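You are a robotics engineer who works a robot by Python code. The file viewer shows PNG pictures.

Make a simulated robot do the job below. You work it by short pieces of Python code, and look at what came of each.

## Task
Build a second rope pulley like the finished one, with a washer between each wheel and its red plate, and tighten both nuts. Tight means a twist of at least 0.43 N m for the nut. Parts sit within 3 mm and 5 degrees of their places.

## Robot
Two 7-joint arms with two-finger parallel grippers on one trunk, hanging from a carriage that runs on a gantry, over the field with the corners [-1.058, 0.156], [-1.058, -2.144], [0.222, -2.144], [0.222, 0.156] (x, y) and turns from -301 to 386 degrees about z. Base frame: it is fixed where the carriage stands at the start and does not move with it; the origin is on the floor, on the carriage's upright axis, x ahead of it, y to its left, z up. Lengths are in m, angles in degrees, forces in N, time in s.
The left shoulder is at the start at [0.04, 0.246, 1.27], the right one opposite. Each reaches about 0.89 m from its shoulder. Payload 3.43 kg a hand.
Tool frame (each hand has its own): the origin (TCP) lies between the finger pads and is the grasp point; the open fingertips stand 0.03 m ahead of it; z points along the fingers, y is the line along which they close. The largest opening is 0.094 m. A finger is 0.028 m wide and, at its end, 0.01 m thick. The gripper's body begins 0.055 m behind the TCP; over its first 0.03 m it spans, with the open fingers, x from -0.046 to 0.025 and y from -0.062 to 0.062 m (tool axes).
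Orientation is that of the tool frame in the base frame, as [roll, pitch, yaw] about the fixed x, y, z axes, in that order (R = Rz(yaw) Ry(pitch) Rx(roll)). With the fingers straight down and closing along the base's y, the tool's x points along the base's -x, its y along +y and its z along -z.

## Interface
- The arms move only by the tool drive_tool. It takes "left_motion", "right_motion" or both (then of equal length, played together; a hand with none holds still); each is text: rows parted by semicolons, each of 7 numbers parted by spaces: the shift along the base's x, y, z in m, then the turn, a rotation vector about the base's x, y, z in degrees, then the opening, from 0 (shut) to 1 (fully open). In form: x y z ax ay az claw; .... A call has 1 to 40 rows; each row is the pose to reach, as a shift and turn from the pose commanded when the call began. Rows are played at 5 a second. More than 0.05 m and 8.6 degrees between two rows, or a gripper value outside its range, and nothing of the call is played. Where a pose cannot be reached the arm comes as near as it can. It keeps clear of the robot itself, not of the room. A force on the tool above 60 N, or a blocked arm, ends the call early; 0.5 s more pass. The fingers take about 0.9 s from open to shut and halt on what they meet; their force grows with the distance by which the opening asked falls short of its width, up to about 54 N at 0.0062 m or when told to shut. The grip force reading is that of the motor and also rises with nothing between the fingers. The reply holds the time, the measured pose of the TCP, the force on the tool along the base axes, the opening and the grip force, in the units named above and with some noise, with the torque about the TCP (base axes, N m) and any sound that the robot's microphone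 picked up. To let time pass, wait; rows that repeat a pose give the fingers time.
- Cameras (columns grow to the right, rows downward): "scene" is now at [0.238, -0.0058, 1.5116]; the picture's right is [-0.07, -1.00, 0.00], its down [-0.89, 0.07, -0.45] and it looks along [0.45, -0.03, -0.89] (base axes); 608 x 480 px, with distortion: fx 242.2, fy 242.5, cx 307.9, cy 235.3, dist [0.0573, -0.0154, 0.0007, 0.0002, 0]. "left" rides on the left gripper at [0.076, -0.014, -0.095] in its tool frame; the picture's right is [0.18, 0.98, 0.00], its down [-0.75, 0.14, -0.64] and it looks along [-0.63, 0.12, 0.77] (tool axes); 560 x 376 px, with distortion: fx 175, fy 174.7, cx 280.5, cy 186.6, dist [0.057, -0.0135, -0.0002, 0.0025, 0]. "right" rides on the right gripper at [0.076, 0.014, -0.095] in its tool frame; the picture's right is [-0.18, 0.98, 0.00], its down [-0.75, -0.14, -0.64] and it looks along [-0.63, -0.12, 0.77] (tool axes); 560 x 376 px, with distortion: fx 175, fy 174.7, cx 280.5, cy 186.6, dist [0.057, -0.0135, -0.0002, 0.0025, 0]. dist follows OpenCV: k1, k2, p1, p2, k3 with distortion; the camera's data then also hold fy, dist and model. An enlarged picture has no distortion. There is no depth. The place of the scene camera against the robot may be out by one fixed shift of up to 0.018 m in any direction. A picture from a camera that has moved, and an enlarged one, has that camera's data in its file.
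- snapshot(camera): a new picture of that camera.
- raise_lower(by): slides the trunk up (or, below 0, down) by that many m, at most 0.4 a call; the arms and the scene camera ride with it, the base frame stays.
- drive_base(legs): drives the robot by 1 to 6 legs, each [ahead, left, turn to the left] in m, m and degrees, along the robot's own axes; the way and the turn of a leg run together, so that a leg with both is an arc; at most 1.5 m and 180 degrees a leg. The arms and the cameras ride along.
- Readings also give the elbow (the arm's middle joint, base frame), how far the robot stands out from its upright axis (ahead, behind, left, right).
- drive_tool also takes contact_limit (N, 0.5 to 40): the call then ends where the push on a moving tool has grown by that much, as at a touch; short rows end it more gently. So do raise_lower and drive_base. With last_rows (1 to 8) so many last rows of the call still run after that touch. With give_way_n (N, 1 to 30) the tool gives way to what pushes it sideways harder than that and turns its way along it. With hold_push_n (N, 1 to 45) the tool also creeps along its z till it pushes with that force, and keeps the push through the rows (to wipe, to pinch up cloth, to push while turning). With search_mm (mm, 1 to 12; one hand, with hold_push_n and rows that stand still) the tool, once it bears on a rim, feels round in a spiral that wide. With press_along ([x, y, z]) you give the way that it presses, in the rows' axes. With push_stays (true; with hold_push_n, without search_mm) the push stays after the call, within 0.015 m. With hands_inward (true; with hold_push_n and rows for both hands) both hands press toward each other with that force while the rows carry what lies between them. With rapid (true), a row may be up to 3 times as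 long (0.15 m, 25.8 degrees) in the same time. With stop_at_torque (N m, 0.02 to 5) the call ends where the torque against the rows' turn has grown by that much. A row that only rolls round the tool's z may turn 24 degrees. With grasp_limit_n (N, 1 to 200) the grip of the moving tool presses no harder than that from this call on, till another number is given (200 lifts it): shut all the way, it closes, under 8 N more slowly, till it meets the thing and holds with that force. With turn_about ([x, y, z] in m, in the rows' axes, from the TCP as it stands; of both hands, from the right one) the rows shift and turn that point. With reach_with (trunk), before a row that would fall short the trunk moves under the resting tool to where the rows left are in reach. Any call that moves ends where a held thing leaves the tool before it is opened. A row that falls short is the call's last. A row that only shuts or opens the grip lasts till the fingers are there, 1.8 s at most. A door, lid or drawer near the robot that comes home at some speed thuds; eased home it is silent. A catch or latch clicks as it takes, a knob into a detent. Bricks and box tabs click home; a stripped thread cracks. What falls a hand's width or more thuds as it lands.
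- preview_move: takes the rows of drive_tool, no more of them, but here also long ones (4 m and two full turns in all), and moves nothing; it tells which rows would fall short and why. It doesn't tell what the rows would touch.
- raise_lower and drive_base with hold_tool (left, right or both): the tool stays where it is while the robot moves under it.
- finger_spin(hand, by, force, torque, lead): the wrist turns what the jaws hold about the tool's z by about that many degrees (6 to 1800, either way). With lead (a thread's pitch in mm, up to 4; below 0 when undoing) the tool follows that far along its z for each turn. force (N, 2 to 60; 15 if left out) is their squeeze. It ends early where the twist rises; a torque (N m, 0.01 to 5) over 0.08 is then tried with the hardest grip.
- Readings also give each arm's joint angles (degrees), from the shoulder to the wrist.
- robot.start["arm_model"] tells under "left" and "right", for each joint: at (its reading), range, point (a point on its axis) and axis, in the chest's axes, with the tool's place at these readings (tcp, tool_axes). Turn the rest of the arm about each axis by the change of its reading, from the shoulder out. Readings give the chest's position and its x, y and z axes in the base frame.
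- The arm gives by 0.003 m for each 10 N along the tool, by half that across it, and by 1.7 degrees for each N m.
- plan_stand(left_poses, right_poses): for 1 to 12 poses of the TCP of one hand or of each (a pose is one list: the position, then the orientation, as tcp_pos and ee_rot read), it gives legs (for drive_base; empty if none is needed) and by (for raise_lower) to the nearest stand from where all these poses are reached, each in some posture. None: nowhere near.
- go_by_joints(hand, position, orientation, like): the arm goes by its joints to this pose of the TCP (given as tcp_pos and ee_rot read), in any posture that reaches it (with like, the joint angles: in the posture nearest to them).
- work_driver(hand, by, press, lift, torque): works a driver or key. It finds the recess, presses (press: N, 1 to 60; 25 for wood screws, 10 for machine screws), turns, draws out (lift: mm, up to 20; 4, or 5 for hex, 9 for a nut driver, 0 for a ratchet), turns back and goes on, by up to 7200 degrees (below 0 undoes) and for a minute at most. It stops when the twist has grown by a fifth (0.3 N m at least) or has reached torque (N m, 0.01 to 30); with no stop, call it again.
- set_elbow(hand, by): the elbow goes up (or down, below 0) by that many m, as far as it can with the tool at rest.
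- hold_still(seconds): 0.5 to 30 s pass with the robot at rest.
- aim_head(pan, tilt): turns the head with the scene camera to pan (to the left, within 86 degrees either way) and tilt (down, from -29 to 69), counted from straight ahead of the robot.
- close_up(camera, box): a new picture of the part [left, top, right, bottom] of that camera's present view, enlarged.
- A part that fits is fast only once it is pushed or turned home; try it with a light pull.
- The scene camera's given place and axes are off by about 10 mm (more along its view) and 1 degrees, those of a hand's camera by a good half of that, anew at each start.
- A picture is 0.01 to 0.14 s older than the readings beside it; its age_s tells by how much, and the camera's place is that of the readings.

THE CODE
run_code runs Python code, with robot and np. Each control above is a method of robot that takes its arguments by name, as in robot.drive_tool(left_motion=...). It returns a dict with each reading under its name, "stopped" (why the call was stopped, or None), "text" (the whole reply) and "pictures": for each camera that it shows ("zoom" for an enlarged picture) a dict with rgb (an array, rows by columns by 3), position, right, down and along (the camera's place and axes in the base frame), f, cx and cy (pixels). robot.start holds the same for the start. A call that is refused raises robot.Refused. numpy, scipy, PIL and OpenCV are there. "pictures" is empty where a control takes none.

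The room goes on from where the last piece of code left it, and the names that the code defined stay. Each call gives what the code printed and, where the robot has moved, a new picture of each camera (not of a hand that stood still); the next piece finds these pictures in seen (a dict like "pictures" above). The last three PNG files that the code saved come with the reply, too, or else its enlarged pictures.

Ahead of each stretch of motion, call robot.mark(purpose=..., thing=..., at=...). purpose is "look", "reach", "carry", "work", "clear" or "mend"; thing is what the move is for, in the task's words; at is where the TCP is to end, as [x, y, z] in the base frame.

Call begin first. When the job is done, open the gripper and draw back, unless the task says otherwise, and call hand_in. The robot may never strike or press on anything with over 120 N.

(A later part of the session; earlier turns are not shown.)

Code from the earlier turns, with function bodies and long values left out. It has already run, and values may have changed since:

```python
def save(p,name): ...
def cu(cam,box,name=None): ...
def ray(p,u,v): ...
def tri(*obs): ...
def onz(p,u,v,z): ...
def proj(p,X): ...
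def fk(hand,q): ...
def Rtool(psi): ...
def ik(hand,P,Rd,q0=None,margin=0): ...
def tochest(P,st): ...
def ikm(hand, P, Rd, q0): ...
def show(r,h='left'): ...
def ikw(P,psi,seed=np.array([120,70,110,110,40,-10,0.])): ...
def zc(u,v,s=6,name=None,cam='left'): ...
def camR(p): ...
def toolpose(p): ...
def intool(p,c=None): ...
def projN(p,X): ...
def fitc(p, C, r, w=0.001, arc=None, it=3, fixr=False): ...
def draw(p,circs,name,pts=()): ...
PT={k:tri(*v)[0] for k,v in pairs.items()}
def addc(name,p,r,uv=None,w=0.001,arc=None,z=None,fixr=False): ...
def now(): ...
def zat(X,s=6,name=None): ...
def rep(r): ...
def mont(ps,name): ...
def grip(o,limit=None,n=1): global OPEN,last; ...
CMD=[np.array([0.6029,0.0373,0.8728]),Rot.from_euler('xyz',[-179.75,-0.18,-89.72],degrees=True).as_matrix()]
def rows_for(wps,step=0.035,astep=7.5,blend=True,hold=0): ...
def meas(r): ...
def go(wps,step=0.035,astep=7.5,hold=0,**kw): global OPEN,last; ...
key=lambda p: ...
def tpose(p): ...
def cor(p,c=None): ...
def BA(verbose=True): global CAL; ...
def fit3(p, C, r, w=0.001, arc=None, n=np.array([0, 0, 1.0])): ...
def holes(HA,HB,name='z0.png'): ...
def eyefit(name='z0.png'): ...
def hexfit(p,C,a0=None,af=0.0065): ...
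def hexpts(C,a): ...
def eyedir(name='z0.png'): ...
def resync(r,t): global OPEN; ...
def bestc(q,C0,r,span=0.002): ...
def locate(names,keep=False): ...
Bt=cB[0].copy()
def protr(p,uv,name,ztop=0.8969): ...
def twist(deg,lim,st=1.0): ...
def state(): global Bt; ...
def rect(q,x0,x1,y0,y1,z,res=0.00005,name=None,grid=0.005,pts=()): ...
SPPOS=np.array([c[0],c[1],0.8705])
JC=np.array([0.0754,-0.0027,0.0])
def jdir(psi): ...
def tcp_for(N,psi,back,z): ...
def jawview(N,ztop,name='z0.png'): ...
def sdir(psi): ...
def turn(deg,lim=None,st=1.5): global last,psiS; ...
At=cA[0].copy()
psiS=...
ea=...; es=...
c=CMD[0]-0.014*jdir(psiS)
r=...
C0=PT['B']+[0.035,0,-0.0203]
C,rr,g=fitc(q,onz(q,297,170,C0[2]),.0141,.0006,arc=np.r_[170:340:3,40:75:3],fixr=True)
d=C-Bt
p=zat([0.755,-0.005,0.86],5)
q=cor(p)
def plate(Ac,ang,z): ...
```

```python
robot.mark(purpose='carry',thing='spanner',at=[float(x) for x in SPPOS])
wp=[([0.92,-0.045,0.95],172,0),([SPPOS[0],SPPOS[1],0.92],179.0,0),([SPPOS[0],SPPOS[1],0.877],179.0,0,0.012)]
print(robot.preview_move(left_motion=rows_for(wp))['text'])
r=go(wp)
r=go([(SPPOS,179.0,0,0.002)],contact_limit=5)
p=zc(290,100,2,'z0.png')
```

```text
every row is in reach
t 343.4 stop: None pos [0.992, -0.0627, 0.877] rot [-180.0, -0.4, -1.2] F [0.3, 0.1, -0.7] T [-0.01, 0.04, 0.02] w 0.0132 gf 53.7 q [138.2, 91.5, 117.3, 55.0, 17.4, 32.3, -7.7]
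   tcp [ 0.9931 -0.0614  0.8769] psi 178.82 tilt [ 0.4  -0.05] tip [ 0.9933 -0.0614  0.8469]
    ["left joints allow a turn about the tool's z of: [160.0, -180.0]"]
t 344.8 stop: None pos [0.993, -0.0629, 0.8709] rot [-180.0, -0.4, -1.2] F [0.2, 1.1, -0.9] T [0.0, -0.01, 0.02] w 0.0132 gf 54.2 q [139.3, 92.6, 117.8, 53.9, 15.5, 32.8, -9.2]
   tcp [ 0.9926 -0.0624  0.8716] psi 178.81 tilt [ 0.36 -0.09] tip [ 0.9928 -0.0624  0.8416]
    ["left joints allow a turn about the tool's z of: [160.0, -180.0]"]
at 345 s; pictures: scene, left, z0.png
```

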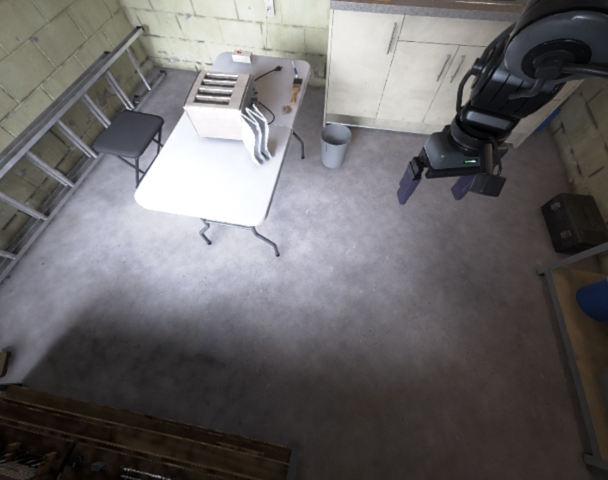

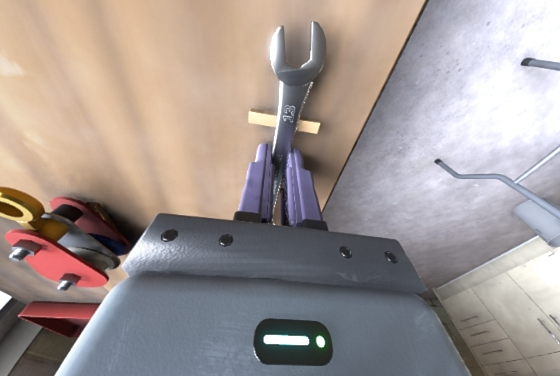

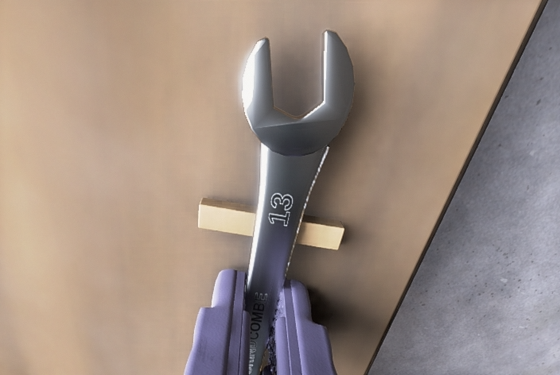

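```python
robot.mark(purpose='clear',thing='spanner',at=[0.90,-0.03,1.02])
r=grip(0.4)
wp=[([SPPOS[0],SPPOS[1],0.93],179,0.7,0.02),([0.90,-0.03,1.02],179,1.0)]
r=go(wp)
p=zat([0.765,-0.022,0.868],6,'z0.png');p=zat([0.895,0.127,0.868],4.5,'z1.png')
```

```text
t 346.0 stop: None pos [0.9931, -0.0629, 0.8708] rot [-180.0, -0.4, -1.2] F [-0.1, 0.2, 0.4] T [0.02, 0.01, 0.02] w 0.0376 gf 0.0 q [139.3, 92.6, 117.8, 53.9, 15.5, 32.7, -9.2]
   tcp [ 0.9927 -0.0624  0.8716] psi 178.81 tilt [ 0.38 -0.09] tip [ 0.9929 -0.0624  0.8416]
    ["left joints allow a turn about the tool's z of: [160.0, -180.0]"]
t 348.3 stop: None pos [0.8994, -0.03, 1.0215] rot [-179.7, -0.5, -1.1] F [-0.7, 0.6, -0.4] T [-0.01, -0.05, -0.02] w 0.0919 gf 0.0 q [129.2, 68.7, 88.7, 89.0, 53.9, 13.5, 1.1]
   tcp [ 0.8995 -0.0293  1.0212] psi 178.92 tilt [0.38 0.28] tip [ 0.8997 -0.0292  0.9912]
    ["left joints allow a turn about the tool's z of: [180.0, -180.0]"]
at 348 s; pictures: scene, left, z0.png, z1.png
```

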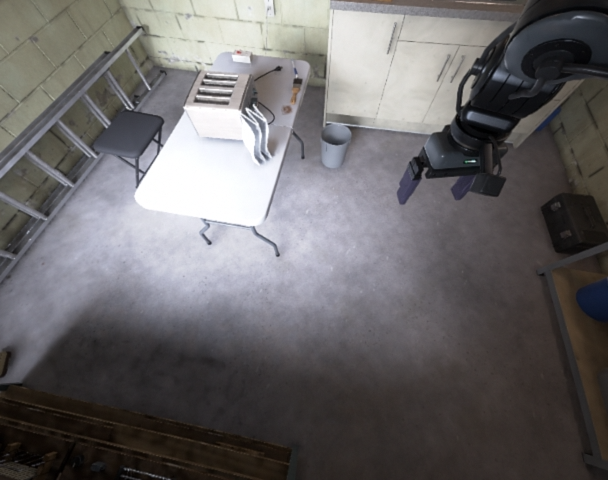

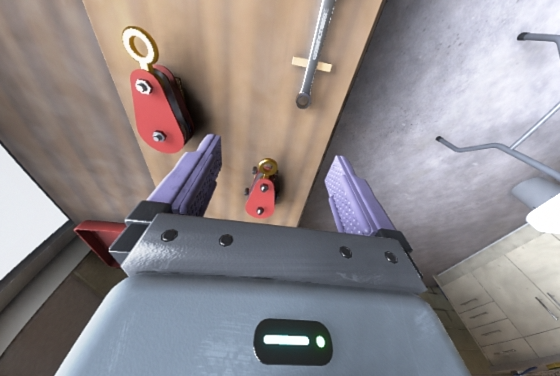

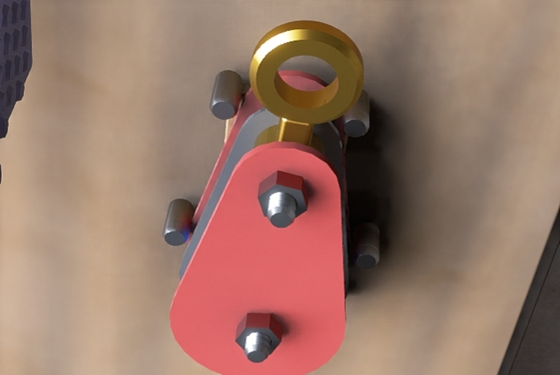

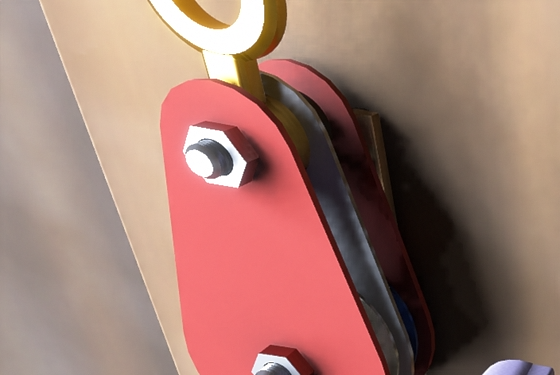

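Request:
hand_in()

```text
Handed in.
```

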